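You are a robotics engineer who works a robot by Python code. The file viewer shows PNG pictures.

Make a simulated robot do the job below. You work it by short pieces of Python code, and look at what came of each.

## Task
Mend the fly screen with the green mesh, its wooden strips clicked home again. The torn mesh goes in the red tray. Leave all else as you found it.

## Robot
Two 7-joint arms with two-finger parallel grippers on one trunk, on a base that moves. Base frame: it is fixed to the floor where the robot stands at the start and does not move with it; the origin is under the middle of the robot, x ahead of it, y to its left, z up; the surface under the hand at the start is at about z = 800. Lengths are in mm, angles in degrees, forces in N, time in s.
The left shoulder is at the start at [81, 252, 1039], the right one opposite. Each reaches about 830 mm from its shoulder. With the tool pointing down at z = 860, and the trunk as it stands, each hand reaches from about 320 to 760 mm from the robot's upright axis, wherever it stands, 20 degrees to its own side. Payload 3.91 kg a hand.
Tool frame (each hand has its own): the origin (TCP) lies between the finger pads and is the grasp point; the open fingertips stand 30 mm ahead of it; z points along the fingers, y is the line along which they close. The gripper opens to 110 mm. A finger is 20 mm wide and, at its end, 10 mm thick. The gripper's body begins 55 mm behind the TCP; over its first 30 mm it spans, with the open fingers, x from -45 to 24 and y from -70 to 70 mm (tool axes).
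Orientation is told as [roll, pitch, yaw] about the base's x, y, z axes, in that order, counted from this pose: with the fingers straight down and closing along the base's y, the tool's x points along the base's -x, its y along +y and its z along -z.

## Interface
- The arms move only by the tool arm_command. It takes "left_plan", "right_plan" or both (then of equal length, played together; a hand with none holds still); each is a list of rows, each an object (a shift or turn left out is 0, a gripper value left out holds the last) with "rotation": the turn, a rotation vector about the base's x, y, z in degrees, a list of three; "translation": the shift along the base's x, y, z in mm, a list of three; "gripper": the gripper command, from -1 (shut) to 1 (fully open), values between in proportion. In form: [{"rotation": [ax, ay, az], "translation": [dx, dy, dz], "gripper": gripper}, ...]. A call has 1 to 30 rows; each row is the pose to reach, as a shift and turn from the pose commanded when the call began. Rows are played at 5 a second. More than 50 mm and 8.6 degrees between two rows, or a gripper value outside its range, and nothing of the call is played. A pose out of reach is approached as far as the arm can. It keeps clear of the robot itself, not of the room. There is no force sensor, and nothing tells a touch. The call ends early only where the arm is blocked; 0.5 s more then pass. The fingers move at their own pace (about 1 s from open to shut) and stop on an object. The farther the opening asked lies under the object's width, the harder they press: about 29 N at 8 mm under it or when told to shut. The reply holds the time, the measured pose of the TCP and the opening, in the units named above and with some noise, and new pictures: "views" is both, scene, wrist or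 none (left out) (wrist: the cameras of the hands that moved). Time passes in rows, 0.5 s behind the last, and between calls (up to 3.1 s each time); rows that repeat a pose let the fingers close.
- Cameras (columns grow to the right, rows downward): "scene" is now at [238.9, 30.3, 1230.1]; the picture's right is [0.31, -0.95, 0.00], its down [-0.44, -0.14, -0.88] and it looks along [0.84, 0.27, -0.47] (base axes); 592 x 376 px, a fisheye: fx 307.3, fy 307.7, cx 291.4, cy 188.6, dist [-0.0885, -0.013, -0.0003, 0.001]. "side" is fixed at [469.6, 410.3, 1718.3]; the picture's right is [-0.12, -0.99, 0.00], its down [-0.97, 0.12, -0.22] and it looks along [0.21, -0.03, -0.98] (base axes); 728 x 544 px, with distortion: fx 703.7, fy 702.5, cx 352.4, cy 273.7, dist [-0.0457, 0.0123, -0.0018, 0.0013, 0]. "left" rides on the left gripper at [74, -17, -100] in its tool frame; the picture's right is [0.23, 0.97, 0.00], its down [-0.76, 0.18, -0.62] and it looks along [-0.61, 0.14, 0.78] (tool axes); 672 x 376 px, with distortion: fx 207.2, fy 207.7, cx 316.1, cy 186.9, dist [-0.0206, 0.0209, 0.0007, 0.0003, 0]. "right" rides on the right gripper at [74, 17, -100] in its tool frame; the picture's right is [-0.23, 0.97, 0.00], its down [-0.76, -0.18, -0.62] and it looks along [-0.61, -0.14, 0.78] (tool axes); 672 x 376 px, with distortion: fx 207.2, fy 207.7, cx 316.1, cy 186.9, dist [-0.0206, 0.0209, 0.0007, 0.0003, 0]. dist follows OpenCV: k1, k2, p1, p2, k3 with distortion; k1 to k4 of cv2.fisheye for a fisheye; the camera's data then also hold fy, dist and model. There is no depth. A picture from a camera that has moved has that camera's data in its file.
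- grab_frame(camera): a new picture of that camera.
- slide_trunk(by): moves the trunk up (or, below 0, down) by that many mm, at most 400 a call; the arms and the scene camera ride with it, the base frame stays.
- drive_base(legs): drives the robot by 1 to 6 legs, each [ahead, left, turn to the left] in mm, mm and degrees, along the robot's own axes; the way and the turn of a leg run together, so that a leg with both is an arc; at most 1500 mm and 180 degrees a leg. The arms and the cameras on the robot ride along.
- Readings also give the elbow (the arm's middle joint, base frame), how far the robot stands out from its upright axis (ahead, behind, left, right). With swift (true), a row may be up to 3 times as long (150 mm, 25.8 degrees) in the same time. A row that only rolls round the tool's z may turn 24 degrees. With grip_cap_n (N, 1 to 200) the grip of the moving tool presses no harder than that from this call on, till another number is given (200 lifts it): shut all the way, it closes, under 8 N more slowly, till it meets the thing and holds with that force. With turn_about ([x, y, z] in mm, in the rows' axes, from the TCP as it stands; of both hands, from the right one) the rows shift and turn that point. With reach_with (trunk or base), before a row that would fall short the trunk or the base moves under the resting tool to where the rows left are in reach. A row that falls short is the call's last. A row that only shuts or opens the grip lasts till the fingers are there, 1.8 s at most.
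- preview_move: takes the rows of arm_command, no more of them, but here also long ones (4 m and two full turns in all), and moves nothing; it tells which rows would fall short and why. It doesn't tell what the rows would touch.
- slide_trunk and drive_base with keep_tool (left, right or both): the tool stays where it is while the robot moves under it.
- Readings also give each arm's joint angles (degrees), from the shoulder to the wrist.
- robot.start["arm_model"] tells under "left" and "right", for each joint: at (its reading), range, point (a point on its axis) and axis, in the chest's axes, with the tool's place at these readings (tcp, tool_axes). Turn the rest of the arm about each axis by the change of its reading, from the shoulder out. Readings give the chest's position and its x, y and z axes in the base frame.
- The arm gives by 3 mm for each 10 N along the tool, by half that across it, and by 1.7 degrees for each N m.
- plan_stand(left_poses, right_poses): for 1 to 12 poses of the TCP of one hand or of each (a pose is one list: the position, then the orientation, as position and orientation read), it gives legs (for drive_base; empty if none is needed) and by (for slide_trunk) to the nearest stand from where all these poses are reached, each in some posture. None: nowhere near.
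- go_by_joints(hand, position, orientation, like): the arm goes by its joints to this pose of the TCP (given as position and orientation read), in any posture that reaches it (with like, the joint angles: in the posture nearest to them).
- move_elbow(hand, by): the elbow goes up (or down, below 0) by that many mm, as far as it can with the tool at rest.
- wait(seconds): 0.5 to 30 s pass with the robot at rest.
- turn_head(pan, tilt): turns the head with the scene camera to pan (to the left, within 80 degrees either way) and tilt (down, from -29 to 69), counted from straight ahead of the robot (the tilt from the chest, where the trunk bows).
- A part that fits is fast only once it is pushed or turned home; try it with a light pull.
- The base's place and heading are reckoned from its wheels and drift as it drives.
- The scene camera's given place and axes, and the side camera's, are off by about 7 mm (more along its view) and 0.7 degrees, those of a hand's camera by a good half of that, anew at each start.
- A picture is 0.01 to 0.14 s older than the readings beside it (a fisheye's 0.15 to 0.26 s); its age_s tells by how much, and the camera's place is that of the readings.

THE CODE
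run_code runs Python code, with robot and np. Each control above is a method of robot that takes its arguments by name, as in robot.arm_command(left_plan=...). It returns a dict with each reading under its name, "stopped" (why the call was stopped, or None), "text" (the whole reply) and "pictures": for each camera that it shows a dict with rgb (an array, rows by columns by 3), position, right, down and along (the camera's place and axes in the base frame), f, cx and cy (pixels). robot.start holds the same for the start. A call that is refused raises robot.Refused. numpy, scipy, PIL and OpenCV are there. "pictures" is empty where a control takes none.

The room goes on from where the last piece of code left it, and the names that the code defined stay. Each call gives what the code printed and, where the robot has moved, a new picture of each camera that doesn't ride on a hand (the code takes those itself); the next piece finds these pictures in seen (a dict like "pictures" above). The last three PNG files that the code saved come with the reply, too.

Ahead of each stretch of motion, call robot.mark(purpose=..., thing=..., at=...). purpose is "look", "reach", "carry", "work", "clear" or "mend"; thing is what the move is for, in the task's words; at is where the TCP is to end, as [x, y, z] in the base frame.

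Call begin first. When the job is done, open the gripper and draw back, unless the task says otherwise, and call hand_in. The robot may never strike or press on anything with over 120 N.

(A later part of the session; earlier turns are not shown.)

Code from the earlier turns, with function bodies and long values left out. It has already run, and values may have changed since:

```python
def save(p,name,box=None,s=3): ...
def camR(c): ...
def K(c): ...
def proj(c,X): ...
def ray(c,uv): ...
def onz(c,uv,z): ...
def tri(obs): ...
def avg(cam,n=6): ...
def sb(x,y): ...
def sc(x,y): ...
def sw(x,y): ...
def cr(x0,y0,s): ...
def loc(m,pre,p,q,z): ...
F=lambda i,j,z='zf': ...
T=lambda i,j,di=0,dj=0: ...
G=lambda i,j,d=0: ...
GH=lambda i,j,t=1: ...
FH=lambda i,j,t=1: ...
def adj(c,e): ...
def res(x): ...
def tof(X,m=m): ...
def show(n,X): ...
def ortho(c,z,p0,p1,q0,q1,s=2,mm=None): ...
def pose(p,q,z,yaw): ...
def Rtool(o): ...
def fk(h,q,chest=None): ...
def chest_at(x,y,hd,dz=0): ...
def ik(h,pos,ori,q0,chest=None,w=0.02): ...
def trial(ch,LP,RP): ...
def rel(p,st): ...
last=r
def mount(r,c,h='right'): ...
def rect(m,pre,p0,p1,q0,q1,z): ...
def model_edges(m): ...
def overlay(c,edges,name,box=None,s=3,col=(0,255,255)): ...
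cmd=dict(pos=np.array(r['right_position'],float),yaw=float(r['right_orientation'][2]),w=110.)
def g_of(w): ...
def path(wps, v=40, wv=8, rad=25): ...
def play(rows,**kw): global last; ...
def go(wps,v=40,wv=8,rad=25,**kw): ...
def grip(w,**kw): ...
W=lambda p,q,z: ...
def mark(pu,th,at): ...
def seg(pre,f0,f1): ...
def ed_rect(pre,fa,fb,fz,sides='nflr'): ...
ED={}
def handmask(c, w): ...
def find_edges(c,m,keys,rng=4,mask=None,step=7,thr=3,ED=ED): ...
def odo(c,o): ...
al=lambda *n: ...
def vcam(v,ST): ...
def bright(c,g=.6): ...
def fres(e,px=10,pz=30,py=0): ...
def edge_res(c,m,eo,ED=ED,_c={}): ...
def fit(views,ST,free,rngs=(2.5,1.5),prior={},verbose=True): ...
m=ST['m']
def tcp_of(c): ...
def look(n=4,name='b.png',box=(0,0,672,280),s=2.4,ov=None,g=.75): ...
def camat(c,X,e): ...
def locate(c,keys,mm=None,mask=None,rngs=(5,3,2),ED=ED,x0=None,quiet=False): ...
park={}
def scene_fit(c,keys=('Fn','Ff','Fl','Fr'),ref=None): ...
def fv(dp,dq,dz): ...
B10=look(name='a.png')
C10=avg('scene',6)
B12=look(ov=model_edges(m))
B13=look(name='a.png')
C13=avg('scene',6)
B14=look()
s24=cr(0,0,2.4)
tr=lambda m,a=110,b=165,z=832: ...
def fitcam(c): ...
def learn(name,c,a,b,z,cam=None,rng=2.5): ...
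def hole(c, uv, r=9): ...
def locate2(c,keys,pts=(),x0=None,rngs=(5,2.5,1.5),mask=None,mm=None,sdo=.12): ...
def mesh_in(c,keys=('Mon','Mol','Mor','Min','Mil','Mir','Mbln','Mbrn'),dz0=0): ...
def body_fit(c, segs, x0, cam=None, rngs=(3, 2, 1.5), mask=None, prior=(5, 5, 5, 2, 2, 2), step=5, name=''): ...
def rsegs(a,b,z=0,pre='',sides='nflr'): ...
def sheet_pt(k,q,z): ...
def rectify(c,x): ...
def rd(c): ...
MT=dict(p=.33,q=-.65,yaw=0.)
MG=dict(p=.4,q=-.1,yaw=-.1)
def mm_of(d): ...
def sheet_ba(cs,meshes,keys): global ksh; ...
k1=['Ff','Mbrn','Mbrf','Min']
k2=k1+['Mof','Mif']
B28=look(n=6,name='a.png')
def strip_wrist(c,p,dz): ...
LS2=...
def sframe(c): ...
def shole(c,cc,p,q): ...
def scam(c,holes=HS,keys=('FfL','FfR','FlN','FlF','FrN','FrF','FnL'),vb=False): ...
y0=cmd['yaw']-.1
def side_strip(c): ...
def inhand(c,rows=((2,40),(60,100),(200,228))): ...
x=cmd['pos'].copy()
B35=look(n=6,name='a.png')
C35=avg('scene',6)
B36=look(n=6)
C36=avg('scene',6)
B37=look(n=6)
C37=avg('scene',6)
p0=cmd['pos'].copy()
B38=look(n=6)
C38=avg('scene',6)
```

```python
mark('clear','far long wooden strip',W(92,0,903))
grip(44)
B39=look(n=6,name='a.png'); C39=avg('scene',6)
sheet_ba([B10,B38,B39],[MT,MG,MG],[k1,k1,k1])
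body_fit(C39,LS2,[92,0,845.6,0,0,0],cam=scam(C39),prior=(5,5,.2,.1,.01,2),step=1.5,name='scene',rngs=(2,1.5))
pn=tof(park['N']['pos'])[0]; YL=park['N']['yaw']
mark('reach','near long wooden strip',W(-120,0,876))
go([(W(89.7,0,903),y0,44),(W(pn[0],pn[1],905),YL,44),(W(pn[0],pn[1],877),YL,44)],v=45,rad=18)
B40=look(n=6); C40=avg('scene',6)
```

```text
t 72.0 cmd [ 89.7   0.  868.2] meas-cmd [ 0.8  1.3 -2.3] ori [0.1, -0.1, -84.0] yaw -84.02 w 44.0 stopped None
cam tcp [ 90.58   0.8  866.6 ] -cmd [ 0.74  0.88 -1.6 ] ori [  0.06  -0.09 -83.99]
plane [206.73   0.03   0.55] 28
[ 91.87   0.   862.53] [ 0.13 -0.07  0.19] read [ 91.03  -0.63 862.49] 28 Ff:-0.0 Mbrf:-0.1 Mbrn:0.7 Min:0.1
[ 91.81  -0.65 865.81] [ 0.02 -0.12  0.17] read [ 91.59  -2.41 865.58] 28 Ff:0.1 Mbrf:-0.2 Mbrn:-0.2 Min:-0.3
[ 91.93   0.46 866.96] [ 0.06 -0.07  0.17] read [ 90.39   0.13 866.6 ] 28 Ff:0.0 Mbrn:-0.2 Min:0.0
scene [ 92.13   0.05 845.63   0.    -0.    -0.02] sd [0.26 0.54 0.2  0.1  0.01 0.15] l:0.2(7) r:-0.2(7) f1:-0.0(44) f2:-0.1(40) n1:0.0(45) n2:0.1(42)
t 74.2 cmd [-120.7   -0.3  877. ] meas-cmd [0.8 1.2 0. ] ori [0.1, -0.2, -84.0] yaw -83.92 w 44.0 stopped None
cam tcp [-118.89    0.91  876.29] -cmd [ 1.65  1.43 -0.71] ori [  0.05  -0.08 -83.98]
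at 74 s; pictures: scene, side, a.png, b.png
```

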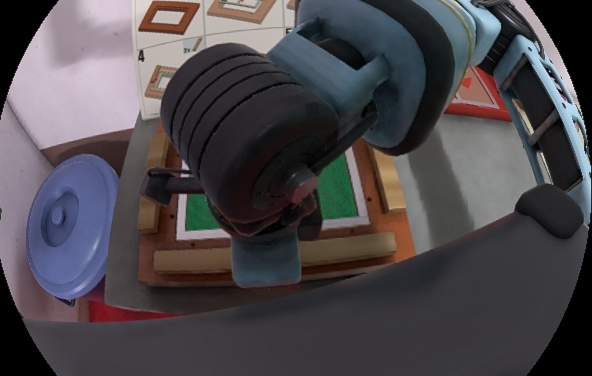

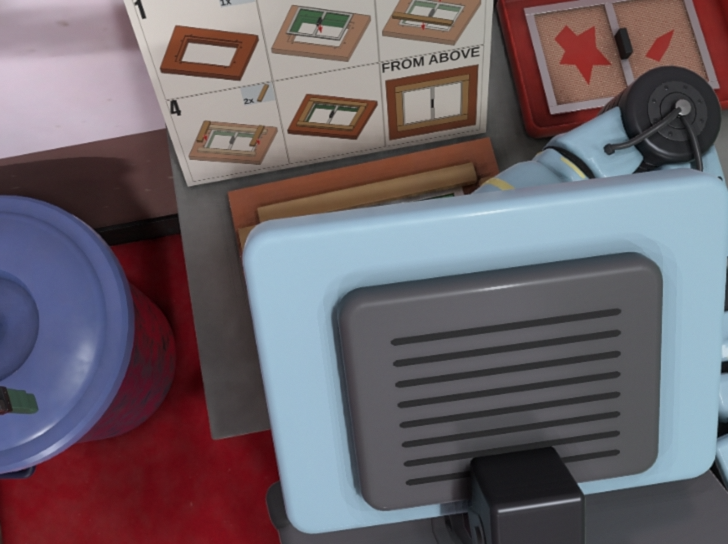

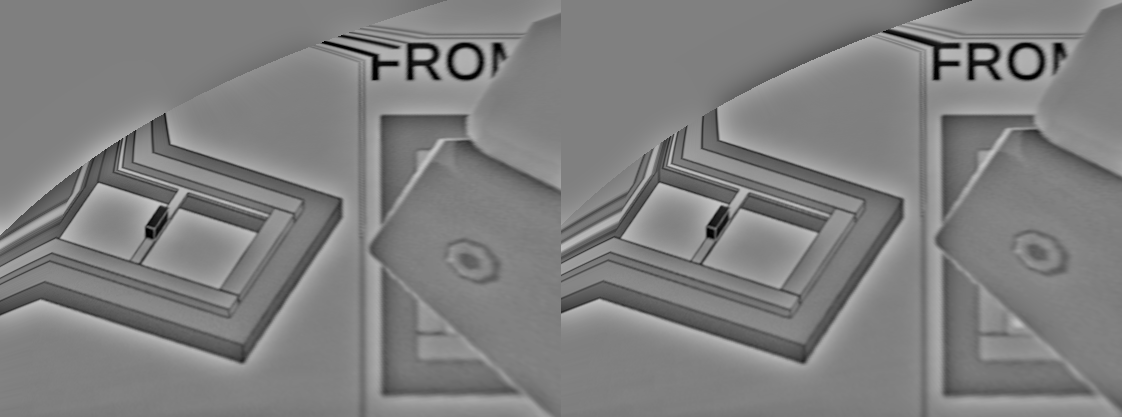

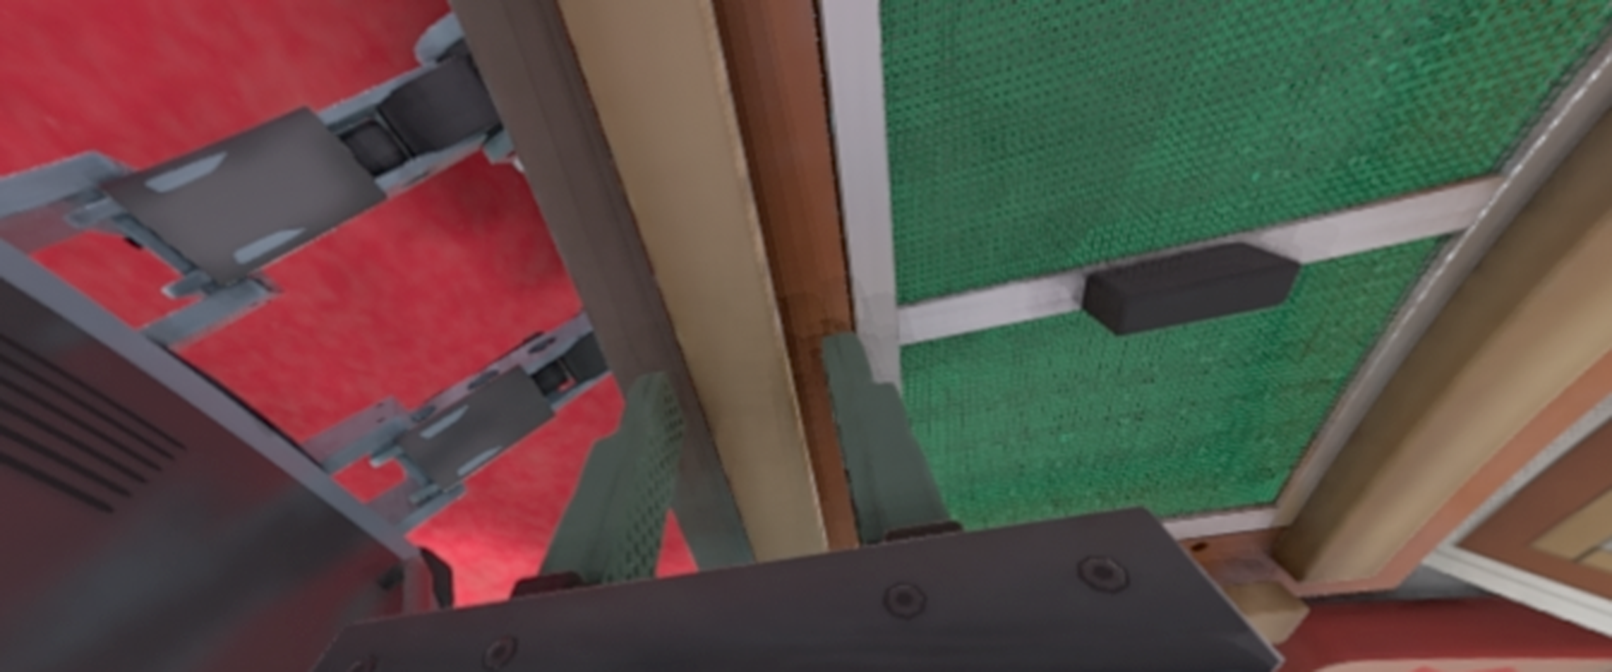

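```python
for pre,sg_ in(('l',1),('r',-1)):
    ED['Mb'+pre+'n2']=lambda m,sg_=sg_:[loc(m,'m',p,sg_*m['bw'],m['zm']) for p in(-70,-34)]
    ED['Mb'+pre+'f2']=lambda m,sg_=sg_:[loc(m,'m',p,sg_*m['bw'],m['zm']) for p in(40,72)]
kn=['Fn','Min','Mbrn2','Mbrf2','Mif','Mor']
def locN(c,d,extra=()):
    return locate2(c,kn+list(extra),mm=mm_of(d),rngs=(4,2,1.5),sdo=.1)
print('seat'); locN(B13,MT); locN(B12,MT); locN(B14,MT)
print('park'); locN(park['N']['pic'],MT); locN(park['N']['open'],MT)
print('now'); locN(B40,MG)
NS={'a':[(-12.6,-120,0),(-12.6,120,0)],'b':[(13,-120,-13),(13,120,-13)]}
for c,p,dz in((B13,-92,0),(park['N']['pic'],-120,10),(park['N']['open'],-120,10),(B40,-120,10)): body_fit(c,NS,[p,0,845.6+dz,0,0,0],prior=(5,.01,.3,.05,.01,2),name='wrist')
cb=fitcam(B40); cb['rgb']=bright(B40); overlay(cb,[ED[k](mm_of(MG)) for k in kn],'b.png',(150,0,672,260),3)
```

```text
seat
true [-91.57   0.25 864.04] ori [ -0.04   0.11 -84.  ] sd [0.2  0.29 0.2  0.09 0.09 0.08] | read [-92.87   1.49 863.19] Fn:-0.1 Min:1.0 Mbrn2:0.0 Mbrf2:0.0 Mif:0.9 []
true [-90.64   0.76 864.61] ori [  0.06   0.15 -84.07] sd [0.17 0.32 0.19 0.08 0.08 0.08] | read [-92.3    1.54 863.17] Fn:-0.1 Min:0.3 Mbrf2:0.0 Mif:-0.0 []
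true [-91.48   1.42 885.41] ori [ -0.02   0.14 -84.11] sd [0.19 0.32 0.21 0.08 0.09 0.08] | read [-92.75   1.96 883.82] Fn:-0.1 Min:0.2 Mbrn2:0.2 Mbrf2:-0.0 Mif:-0.0 []
park
true [-119.57    0.5   875.28] ori [  0.18   0.1  -83.98] sd [0.18 0.28 0.28 0.09 0.08 0.07] | read [-119.98    0.61  872.66] Fn:-0.0 Min:1.0 Mbrn2:-0.0 Mbrf2:0.0 Mif:-0.0 Mor:-0.2 []
true [-119.53    0.66  873.17] ori [  0.11   0.07 -83.99] sd [0.18 0.28 0.28 0.09 0.08 0.07] | read [-119.57    0.58  871.53] Fn:-0.1 Min:1.2 Mbrn2:-0.0 Mbrf2:-0.0 Mif:-0.0 Mor:-0.1 []
now
true [-119.1     0.29  877.83] ori [ -0.01  -0.   -84.04] sd [0.18 0.29 0.28 0.09 0.09 0.07] | read [-118.89    0.91  876.29] Fn:-0.2 Min:0.9 Mbrn2:-0.2 Mbrf2:0.1 Mif:-0.1 []
wrist [-92.15   0.   845.66   0.    -0.    -0.13] sd [0.19 0.01 0.27 0.05 0.01 0.17] a:0.0(31) b:-0.1(24)
wrist [-120.08   -0.    855.82    0.01   -0.     -0.06] sd [0.24 0.01 0.29 0.05 0.01 0.22] a:0.3(30) b:-0.5(24)
wrist [-119.61   -0.    855.88    0.01   -0.      0.15] sd [0.13 0.01 0.28 0.05 0.01 0.13] a:0.4(36) b:-0.3(41)
wrist [-119.98   -0.    855.78    0.     -0.     -0.03] sd [0.12 0.01 0.28 0.05 0.01 0.11] a:0.2(37) b:-0.2(41)
at 74 s; pictures: b.png
```

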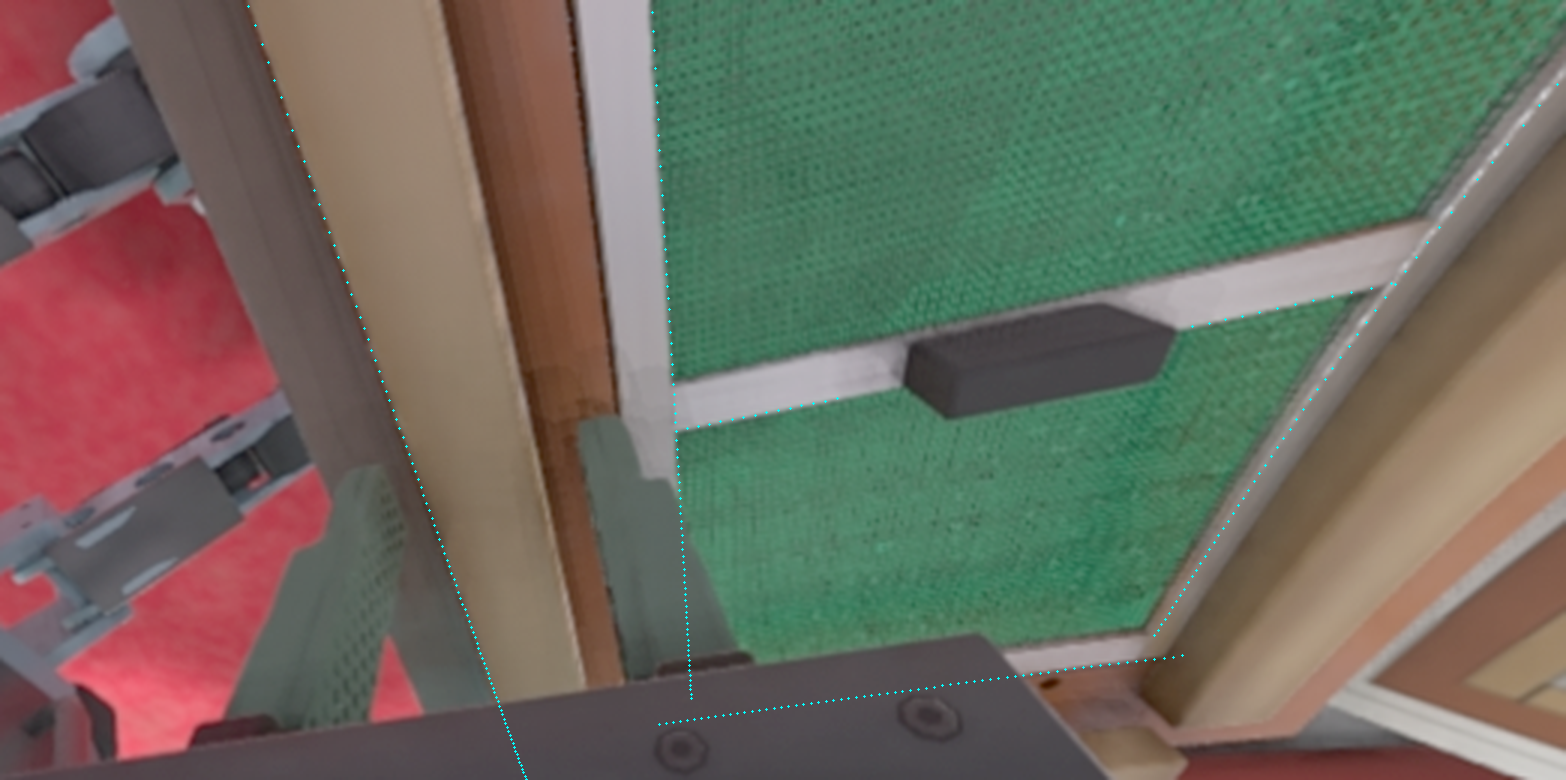

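```python
x=cmd['pos']+fv(-.4,0,0)
play([np.r_[x,YL,34],np.r_[x,YL,10],np.r_[x,YL,10]])
B41=look(n=6,name='a.png'); locN(B41,MG)
assert 22<last['right_width']<27
mark('carry','near long wooden strip',W(-92,0,879))
c0=tof(cmd['pos'])[0]
go([(W(c0[0],c0[1],c0[2]+8),YL,10),(W(c0[0]+27.5,c0[1],c0[2]+8),YL,10),(W(c0[0]+27.5,c0[1],c0[2]+2.5),YL,10)],v=12,rad=5)
B42=look(n=6); C42=avg('scene',8); locN(B42,MG)
for c,p,dz in((B13,-92,0),(B41,-120,10),(B42,-92,12.5)): body_fit(c,NS,[p,0,845.6+dz,0,0,0],prior=(5,.01,.3,.05,.01,2),name='wrist')
LS3={'l':[(-11,144.5,0),(11,144.5,0)],'r':[(-11,-144.5,0),(11,-144.5,0)],'f1':[(12.5,-140,0),(12.5,-60,0)],'f2':[(12.5,60,0),(12.5,140,0)],'n1':[(-12.5,-140,0),(-12.5,-50,0)],'n2':[(-12.5,55,0),(-12.5,140,0)]}
def nscene(c,p,dz,pz=.2):
    cc=scam(c,holes=[(-49.7,132),(-49.7,-132)],keys=('FlN','FrN','FnL','FrF'))
    return body_fit(c,LS3,[p,0,845.6+dz,0,0,0],cam=cc,prior=(5,5,pz,.1,.01,2),step=1.5,name='scene',rngs=(2,1.5))[0]
nscene(C13,-92,0); nscene(C40,-120,10); nscene(C42,-92,13.5)
save(np.vstack([bright(C13)[190:290,130:420],bright(C42)[190:290,130:420]]),'c.png',None,5)
```

```text
t 75.4 cmd [-121.1   -0.3  877. ] meas-cmd [ 1.1  1.4 -0.1] ori [0.1, -0.2, -84.0] yaw -83.92 w 25.1 stopped None
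cam tcp [-118.89    0.91  876.19] -cmd [ 2.05  1.47 -0.81] ori [  0.05  -0.08 -83.97]
true [-119.75    0.6   877.77] ori [  0.03  -0.02 -84.01] sd [0.19 0.29 0.28 0.09 0.09 0.08] | read [-118.89    0.91  876.19] Fn:-0.1 Min:1.5 Mbrn2:-0.1 Mbrf2:0.0 Mif:-0.1 []
t 77.2 cmd [-93.8  -0.7 879.5] meas-cmd [ 2.  -0.7 -1.7] ori [0.1, -0.2, -84.0] yaw -83.92 w 25.1 stopped None
cam tcp [-93.05  -0.05 878.14] -cmd [ 0.64  0.71 -1.36] ori [  0.03  -0.04 -84.02]
true [-91.73  -0.73 877.85] ori [  0.06  -0.02 -84.04] sd [0.17 0.3  0.2  0.08 0.09 0.08] | read [-93.05  -0.05 878.14] Fn:0.0 Min:-0.0 Mbrn2:-0.1 Mbrf2:0.0 Mif:-0.0 []
wrist [-92.15   0.   845.66   0.    -0.    -0.13] sd [0.19 0.01 0.27 0.05 0.01 0.17] a:0.0(31) b:-0.1(24)
wrist [-120.19   -0.    855.79    0.     -0.     -0.06] sd [0.2  0.01 0.28 0.05 0.01 0.18] a:0.2(31) b:-0.3(24)
wrist [-91.88  -0.   857.94  -0.     0.    -0.15] sd [0.18 0.01 0.28 0.05 0.01 0.17] a:-0.2(31) b:0.3(24)
scene [-91.55   0.18 845.62   0.    -0.     0.08] sd [0.14 0.34 0.19 0.1  0.01 0.08] l:0.1(10) r:-0.1(11) f1:-0.1(38) f2:-0.1(35) n1:0.0(43) n2:0.1(39)
scene [-118.59   -0.56  855.62    0.01    0.      0.06] sd [0.12 0.32 0.19 0.1  0.01 0.07] l:0.1(11) r:-0.1(11) f1:0.2(40) f2:-0.0(38) n1:-0.2(46) n2:-0.0(41)
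scene [-92.03  -0.25 859.05  -0.    -0.     0.14] sd [0.14 0.46 0.2  0.1  0.01 0.08] l:-1.0(11) r:0.2(11) f1:0.0(39) f2:-0.1(37) n1:0.0(45) n2:0.1(40)
at 77 s; pictures: scene, side, a.png, b.png, c.png
```

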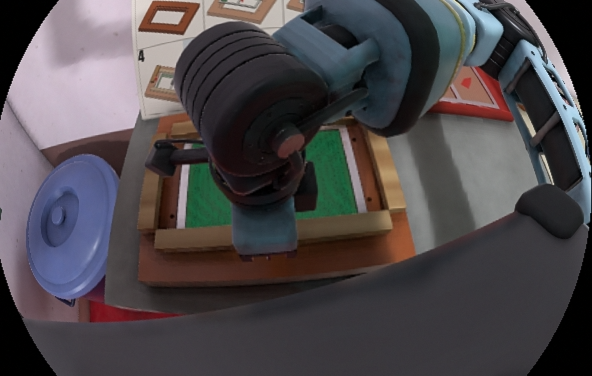

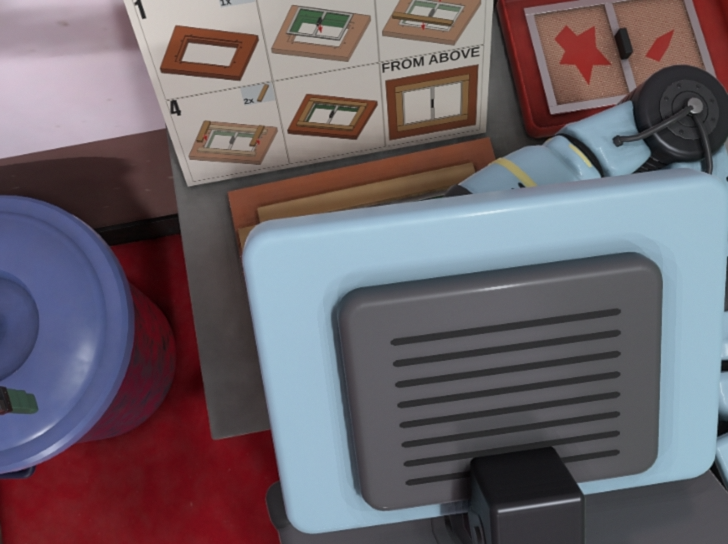

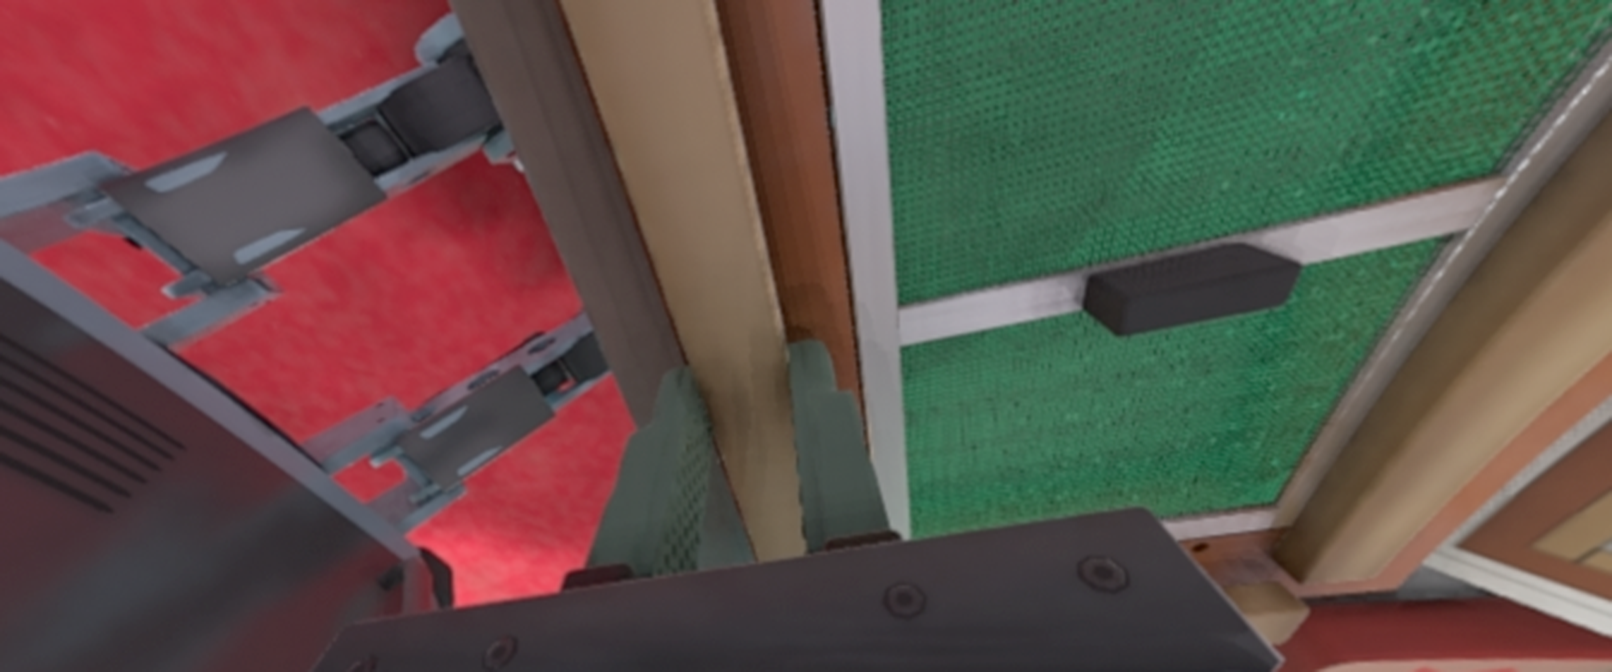

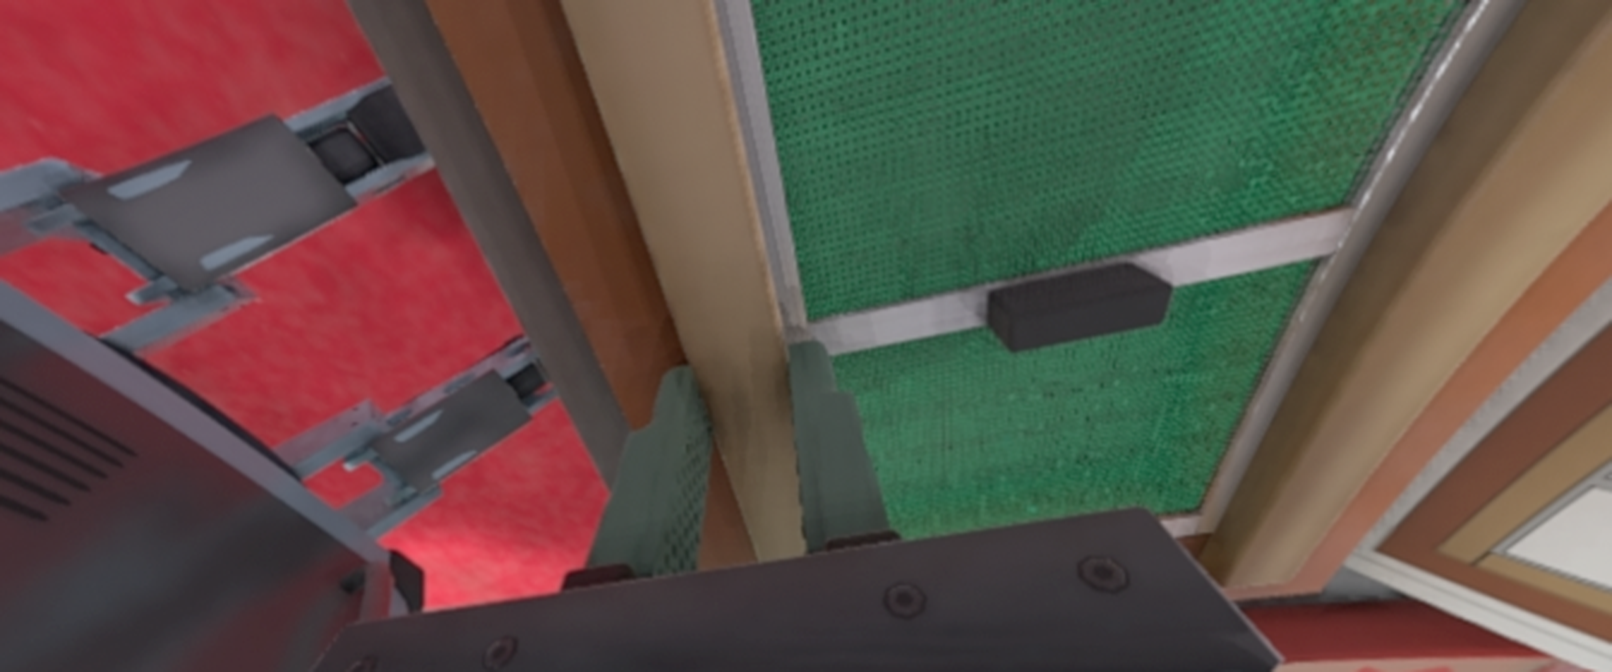

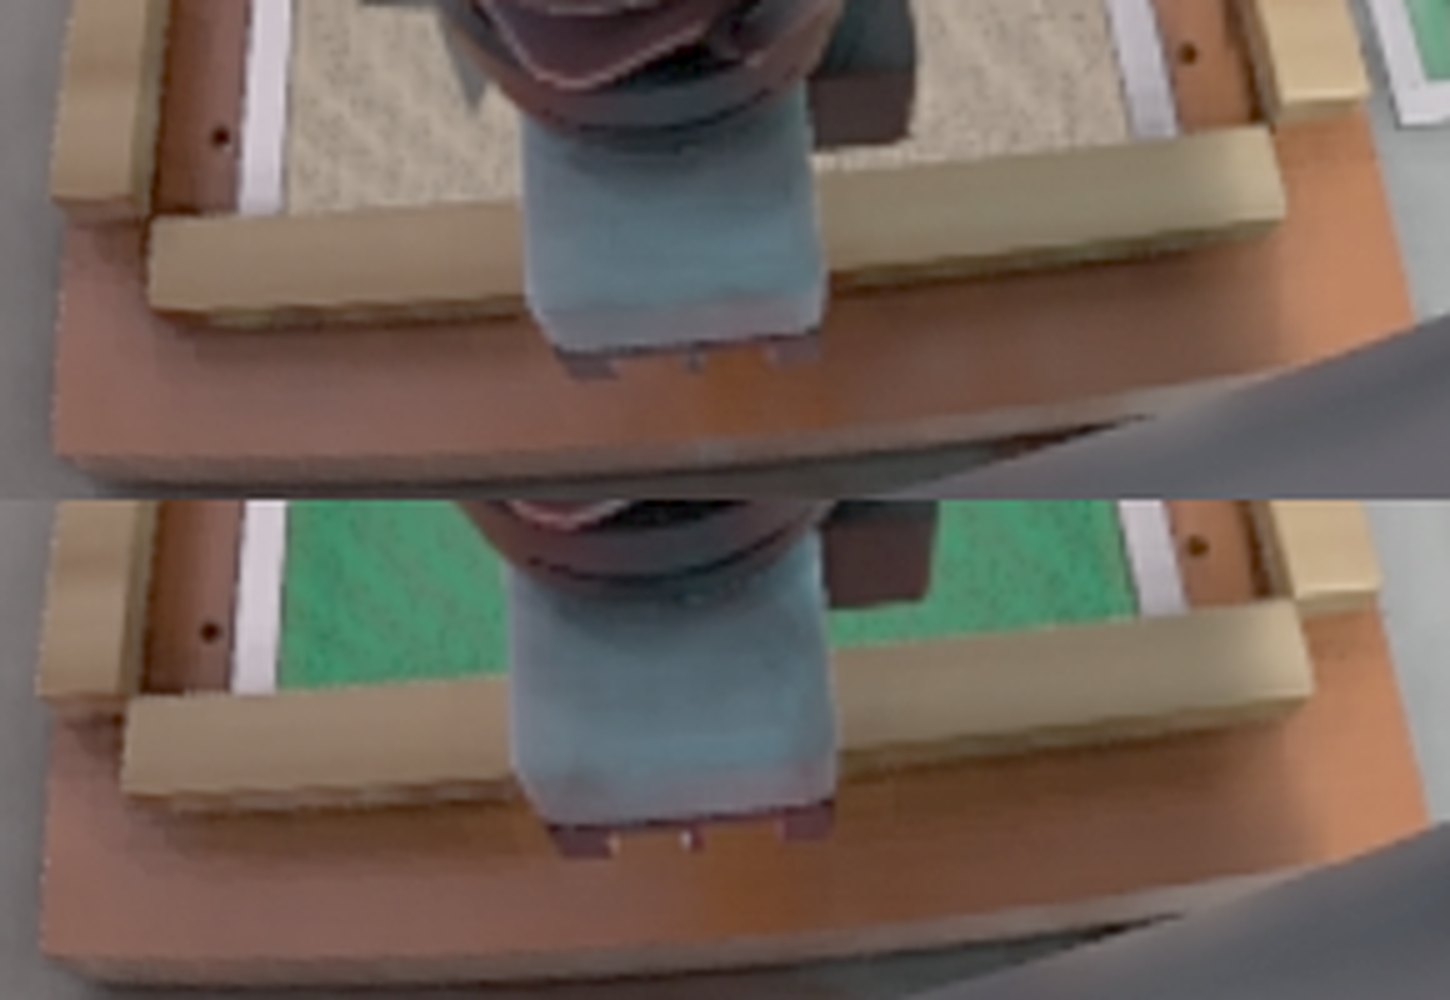

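```python
mark('work','near long wooden strip',W(-92,0,866.3))
p0=cmd['pos'].copy()
play([np.r_[p0+fv(*d),YL,10] for d in ((0,.7,-.5),(0,.7,-2.5),(0,.7,-4.5),(0,.7,-6.5))])
B43=look(n=6); locN(B43,MG); C43=avg('scene',6); nscene(C43,-92,7.5)
```

```text
t 78.3 cmd [-93.8   0.  873. ] meas-cmd [ 0.8  0.8 -2.1] ori [0.1, -0.2, -84.0] yaw -83.92 w 25.1 stopped None
cam tcp [-91.42  -0.62 871.1 ] -cmd [ 2.4  -0.39 -1.9 ] ori [  0.02  -0.16 -84.03]
true [-91.53   0.25 871.11] ori [  0.06  -0.14 -84.05] sd [0.17 0.3  0.19 0.08 0.09 0.08] | read [-91.42  -0.62 871.1 ] Fn:0.1 Min:-0.1 Mbrn2:-0.1 Mbrf2:-0.0 Mif:0.0 []
scene [-91.3   -0.18 853.07   0.    -0.     0.18] sd [0.14 0.35 0.19 0.1  0.01 0.08] l:-0.3(11) r:0.1(11) f1:-0.1(39) f2:-0.2(37) n1:0.0(44) n2:0.1(39)
at 78 s; pictures: scene, side, b.png
```

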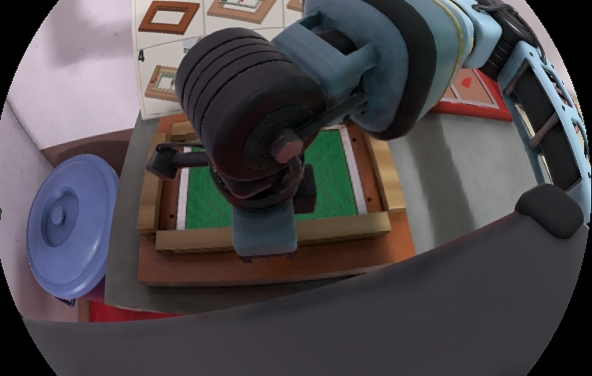

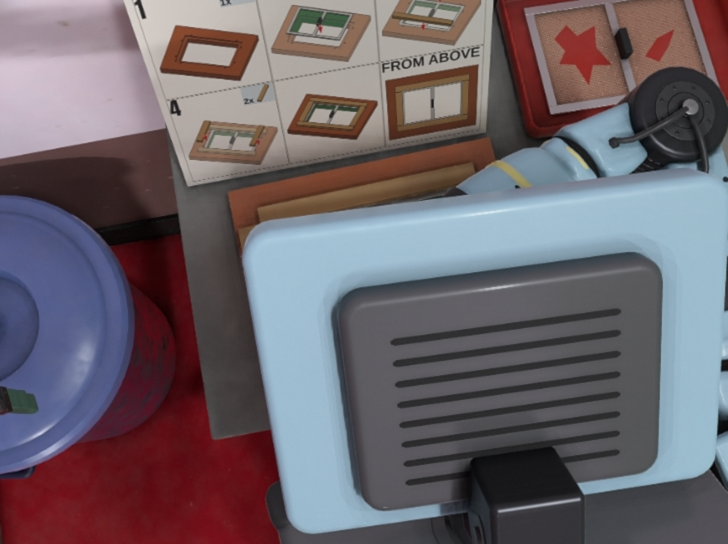

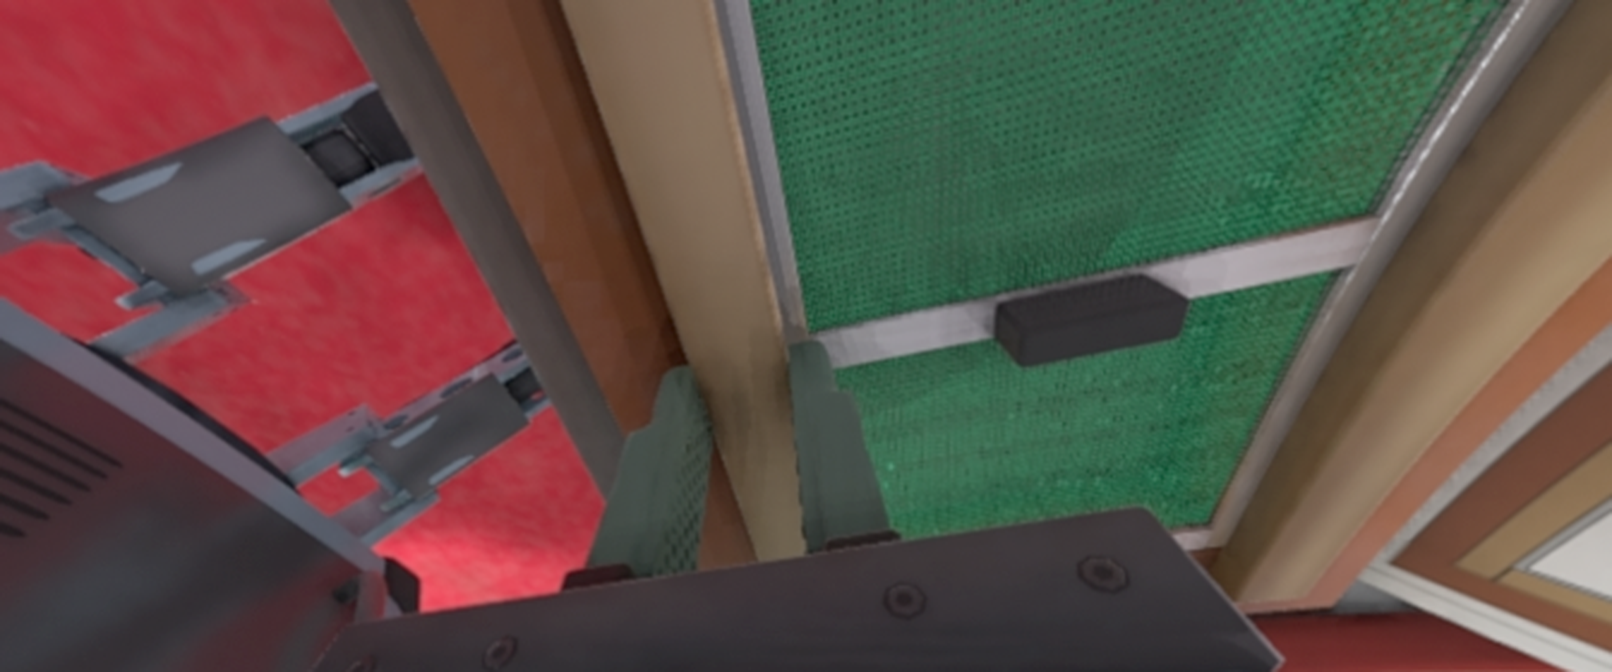

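```python
p0=cmd['pos'].copy()
play([np.r_[p0+fv(0,0,-z),YL,10] for z in (3,6,9,11.7,13.8)])
B44=look(n=6); locN(B44,MG); C44=avg('scene',8); nscene(C13,-92,0); nscene(C44,-92,0); nscene(C13,-92,0,3); nscene(C44,-92,0,3)
save(np.vstack([bright(C13)[190:290,130:420],bright(C44)[190:290,130:420]]),'c.png',None,5)
```

```text
t 79.5 cmd [-93.8   0.  859.2] meas-cmd [-0.3  1.3  7.5] ori [0.3, -0.1, -84.1] yaw -83.92 w 25.1 stopped None
cam tcp [-92.02   0.72 867.94] -cmd [1.67 0.88 8.74] ori [  0.39  -0.04 -84.  ]
true [-92.02   0.88 867.41] ori [  0.52  -0.04 -83.99] sd [0.17 0.3  0.19 0.08 0.09 0.08] | read [-92.02   0.72 867.94] Fn:0.1 Min:-0.3 Mbrn2:-0.0 Mbrf2:-0.0 Mif:0.1 []
scene [-91.55   0.18 845.62   0.    -0.     0.08] sd [0.14 0.34 0.19 0.1  0.01 0.08] l:0.1(10) r:-0.1(11) f1:-0.1(38) f2:-0.1(35) n1:0.0(43) n2:0.1(39)
scene [-91.48   0.04 845.66   0.    -0.     0.09] sd [0.16 0.36 0.19 0.1  0.01 0.09] l:0.2(11) r:-0.1(11) f1:-0.7(38) f2:-1.0(35) n1:0.2(44) n2:0.2(39)
scene [-91.66   0.19 845.93   0.    -0.     0.08] sd [0.3  0.34 0.74 0.1  0.01 0.08] l:-0.0(10) r:0.0(11) f1:-0.1(38) f2:-0.1(36) n1:0.0(43) n2:0.1(39)
scene [-91.79  -0.01 846.53  -0.    -0.     0.09] sd [0.3  0.35 0.74 0.1  0.01 0.08] l:-0.1(11) r:0.1(11) f1:-0.7(38) f2:-0.9(36) n1:0.2(44) n2:0.2(39)
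at 80 s; pictures: scene, side, b.png, c.png
```

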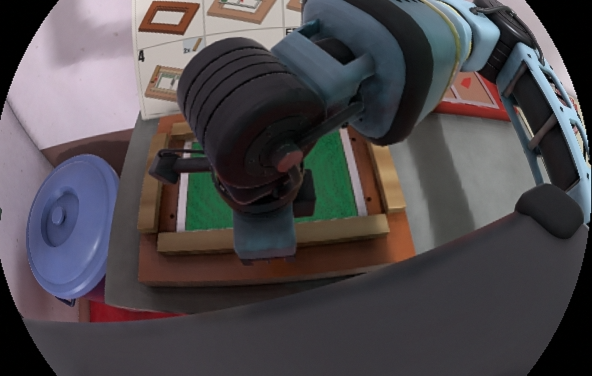

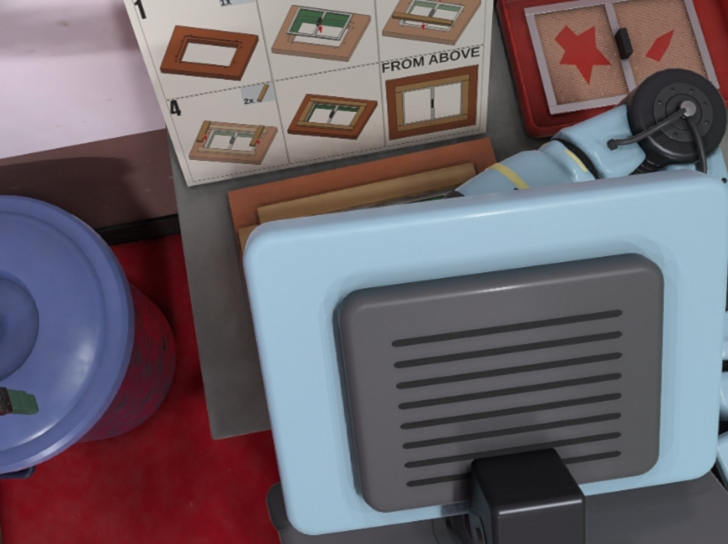

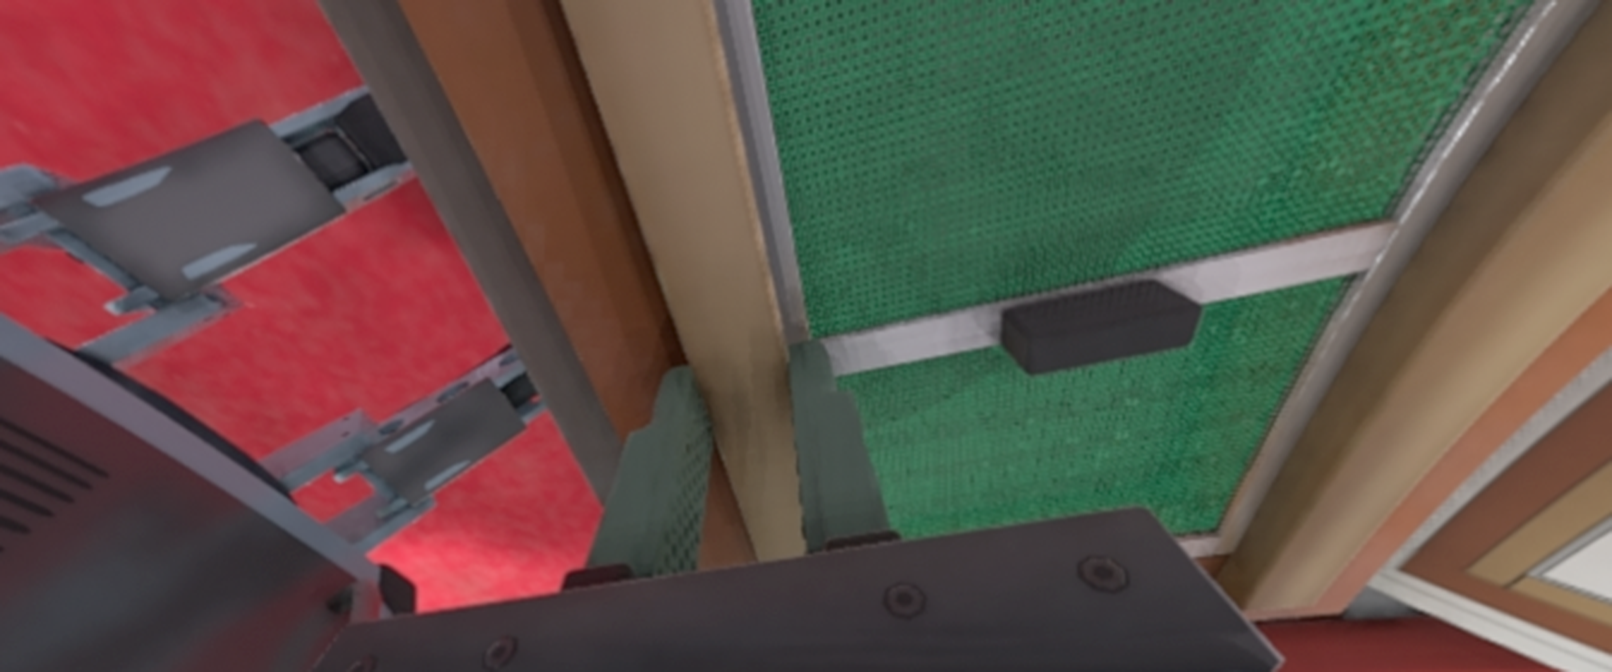

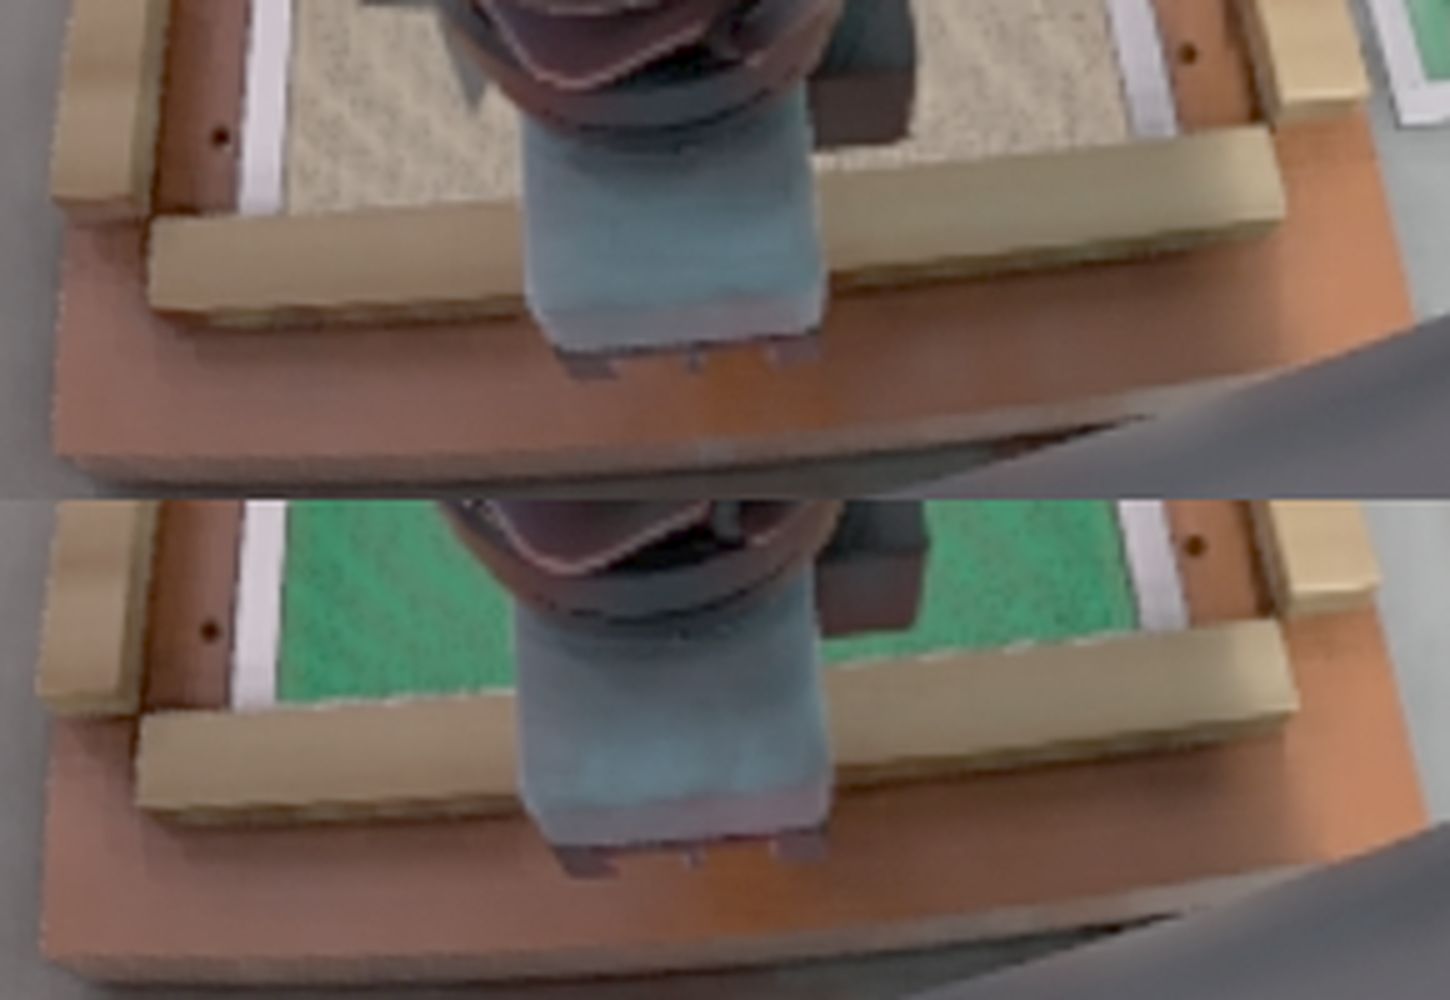

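```python
learn('nA',B44,s24(752,10),s24(806,325),m['zf'])        # mesh rim, inner near edge
learn('nB',B44,s24(1610,315),s24(1385,560),m['zf'])      # frame's far edge
learn('nC',B44,s24(1535,30),s24(1400,215),m['zf']-.5)    # mesh rim, far
learn('nD',B44,s24(845,375),s24(1000,342),m['zf'])
learn('nE',B44,s24(1212,301),s24(1350,275),m['zf'])
learn('nF',B44,s24(1600,250),s24(1320,612),845)          # far strip's far top edge
for n,c in dict(B40=B40,B41=B41,B42=B42,B43=B43,B44=B44).items():
    print(n,end=' '); locate2(c,['nA','nB','nD','nE','nF'],rngs=(5,2,1.5),sdo=.08)
cb=fitcam(B41); cb['rgb']=bright(B41); overlay(cb,[ED[k](m) for k in ['nA','nB','nD','nE','nF']],'b.png',(250,0,672,280),3.5)
cb=fitcam(B44); cb['rgb']=bright(B44); overlay(cb,[ED[k](m) for k in ['nA','nB','nD','nE','nF']],'a.png',(250,0,672,280),3.5)
for n,c in dict(B13=B13,B14=B14,park=park['N']['pic'],B41=B41,B42=B42,B43=B43,B44=B44).items(): print(n,inhand(c))
```

```text
nA 40 [[-72.1, 80.7, 831.4], [-72.1, 12.0, 831.4]] rms 0.02
nB 38 [[139.3, -35.6, 831.4], [139.1, -142.3, 831.4]] rms 0.03
nC 29 [[74.7, 37.7, 830.9], [72.8, 6.2, 830.9]] rms 0.25
nD 21 [[-64.1, -6.3, 831.4], [-18.7, -6.5, 831.4]] rms 0.01
nE 19 [[37.3, -6.7, 831.4], [68.9, -6.7, 831.4]] rms 0.03
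nF 33 [[103.3, -5.6, 845.0], [106.8, -153.0, 845.0]] rms 0.44
B40 true [-118.38    0.5   877.98] ori [  0.09  -0.1  -83.99] sd [0.19 0.31 0.45 0.08 0.08 0.07] | read [-118.89    0.91  876.29] nA:-0.0 nB:-0.2 nD:-0.1 nE:0.1 nF:0.5 []
B41 true [-118.47    0.62  877.73] ori [  0.08  -0.1  -83.97] sd [0.19 0.31 0.44 0.08 0.08 0.07] | read [-118.89    0.91  876.19] nA:0.0 nB:-0.2 nD:-0.1 nE:0.1 nF:0.5 []
B42 true [-91.53   0.04 879.27] ori [  0.05  -0.05 -84.01] sd [0.17 0.29 0.36 0.08 0.08 0.07] | read [-93.05  -0.05 878.14] nA:-0.0 nB:-0.1 nD:-0.1 nE:0.1 nF:0.3 []
B43 true [-91.34   0.91 872.3 ] ori [  0.05  -0.16 -84.02] sd [0.16 0.29 0.35 0.08 0.07 0.07] | read [-91.42  -0.62 871.1 ] nA:0.0 nB:-0.1 nD:-0.1 nE:0.0 nF:0.4 []
B44 true [-91.96   1.01 867.81] ori [  0.41  -0.04 -84.  ] sd [0.15 0.29 0.35 0.08 0.08 0.07] | read [-92.02   0.72 867.94] nA:-0.0 nB:-0.1 nD:-0.1 nE:0.0 nF:0.4 []
B13 [[0.7, 2.5], [0.4, 2.0], [-0.4, 0.5]]
B14 [[0.8, 0.4], [0.5, 0.05], [-0.5, 0.5]]
park [[0.8, 3.0], [0.6, 2.4], [-0.3, 0.9]]
B41 [[2.4, 3.3], [1.95, 2.7], [0.9, 1.05]]
B42 [[2.3, 3.0], [1.8, 2.5], [0.7, 1.0]]
B43 [[2.2, 2.8], [1.8, 2.4], [0.7, 0.6]]
B44 [[2.2, 2.7], [1.75, 2.2], [0.7, 0.7]]
at 80 s; pictures: b.png, a.png
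```

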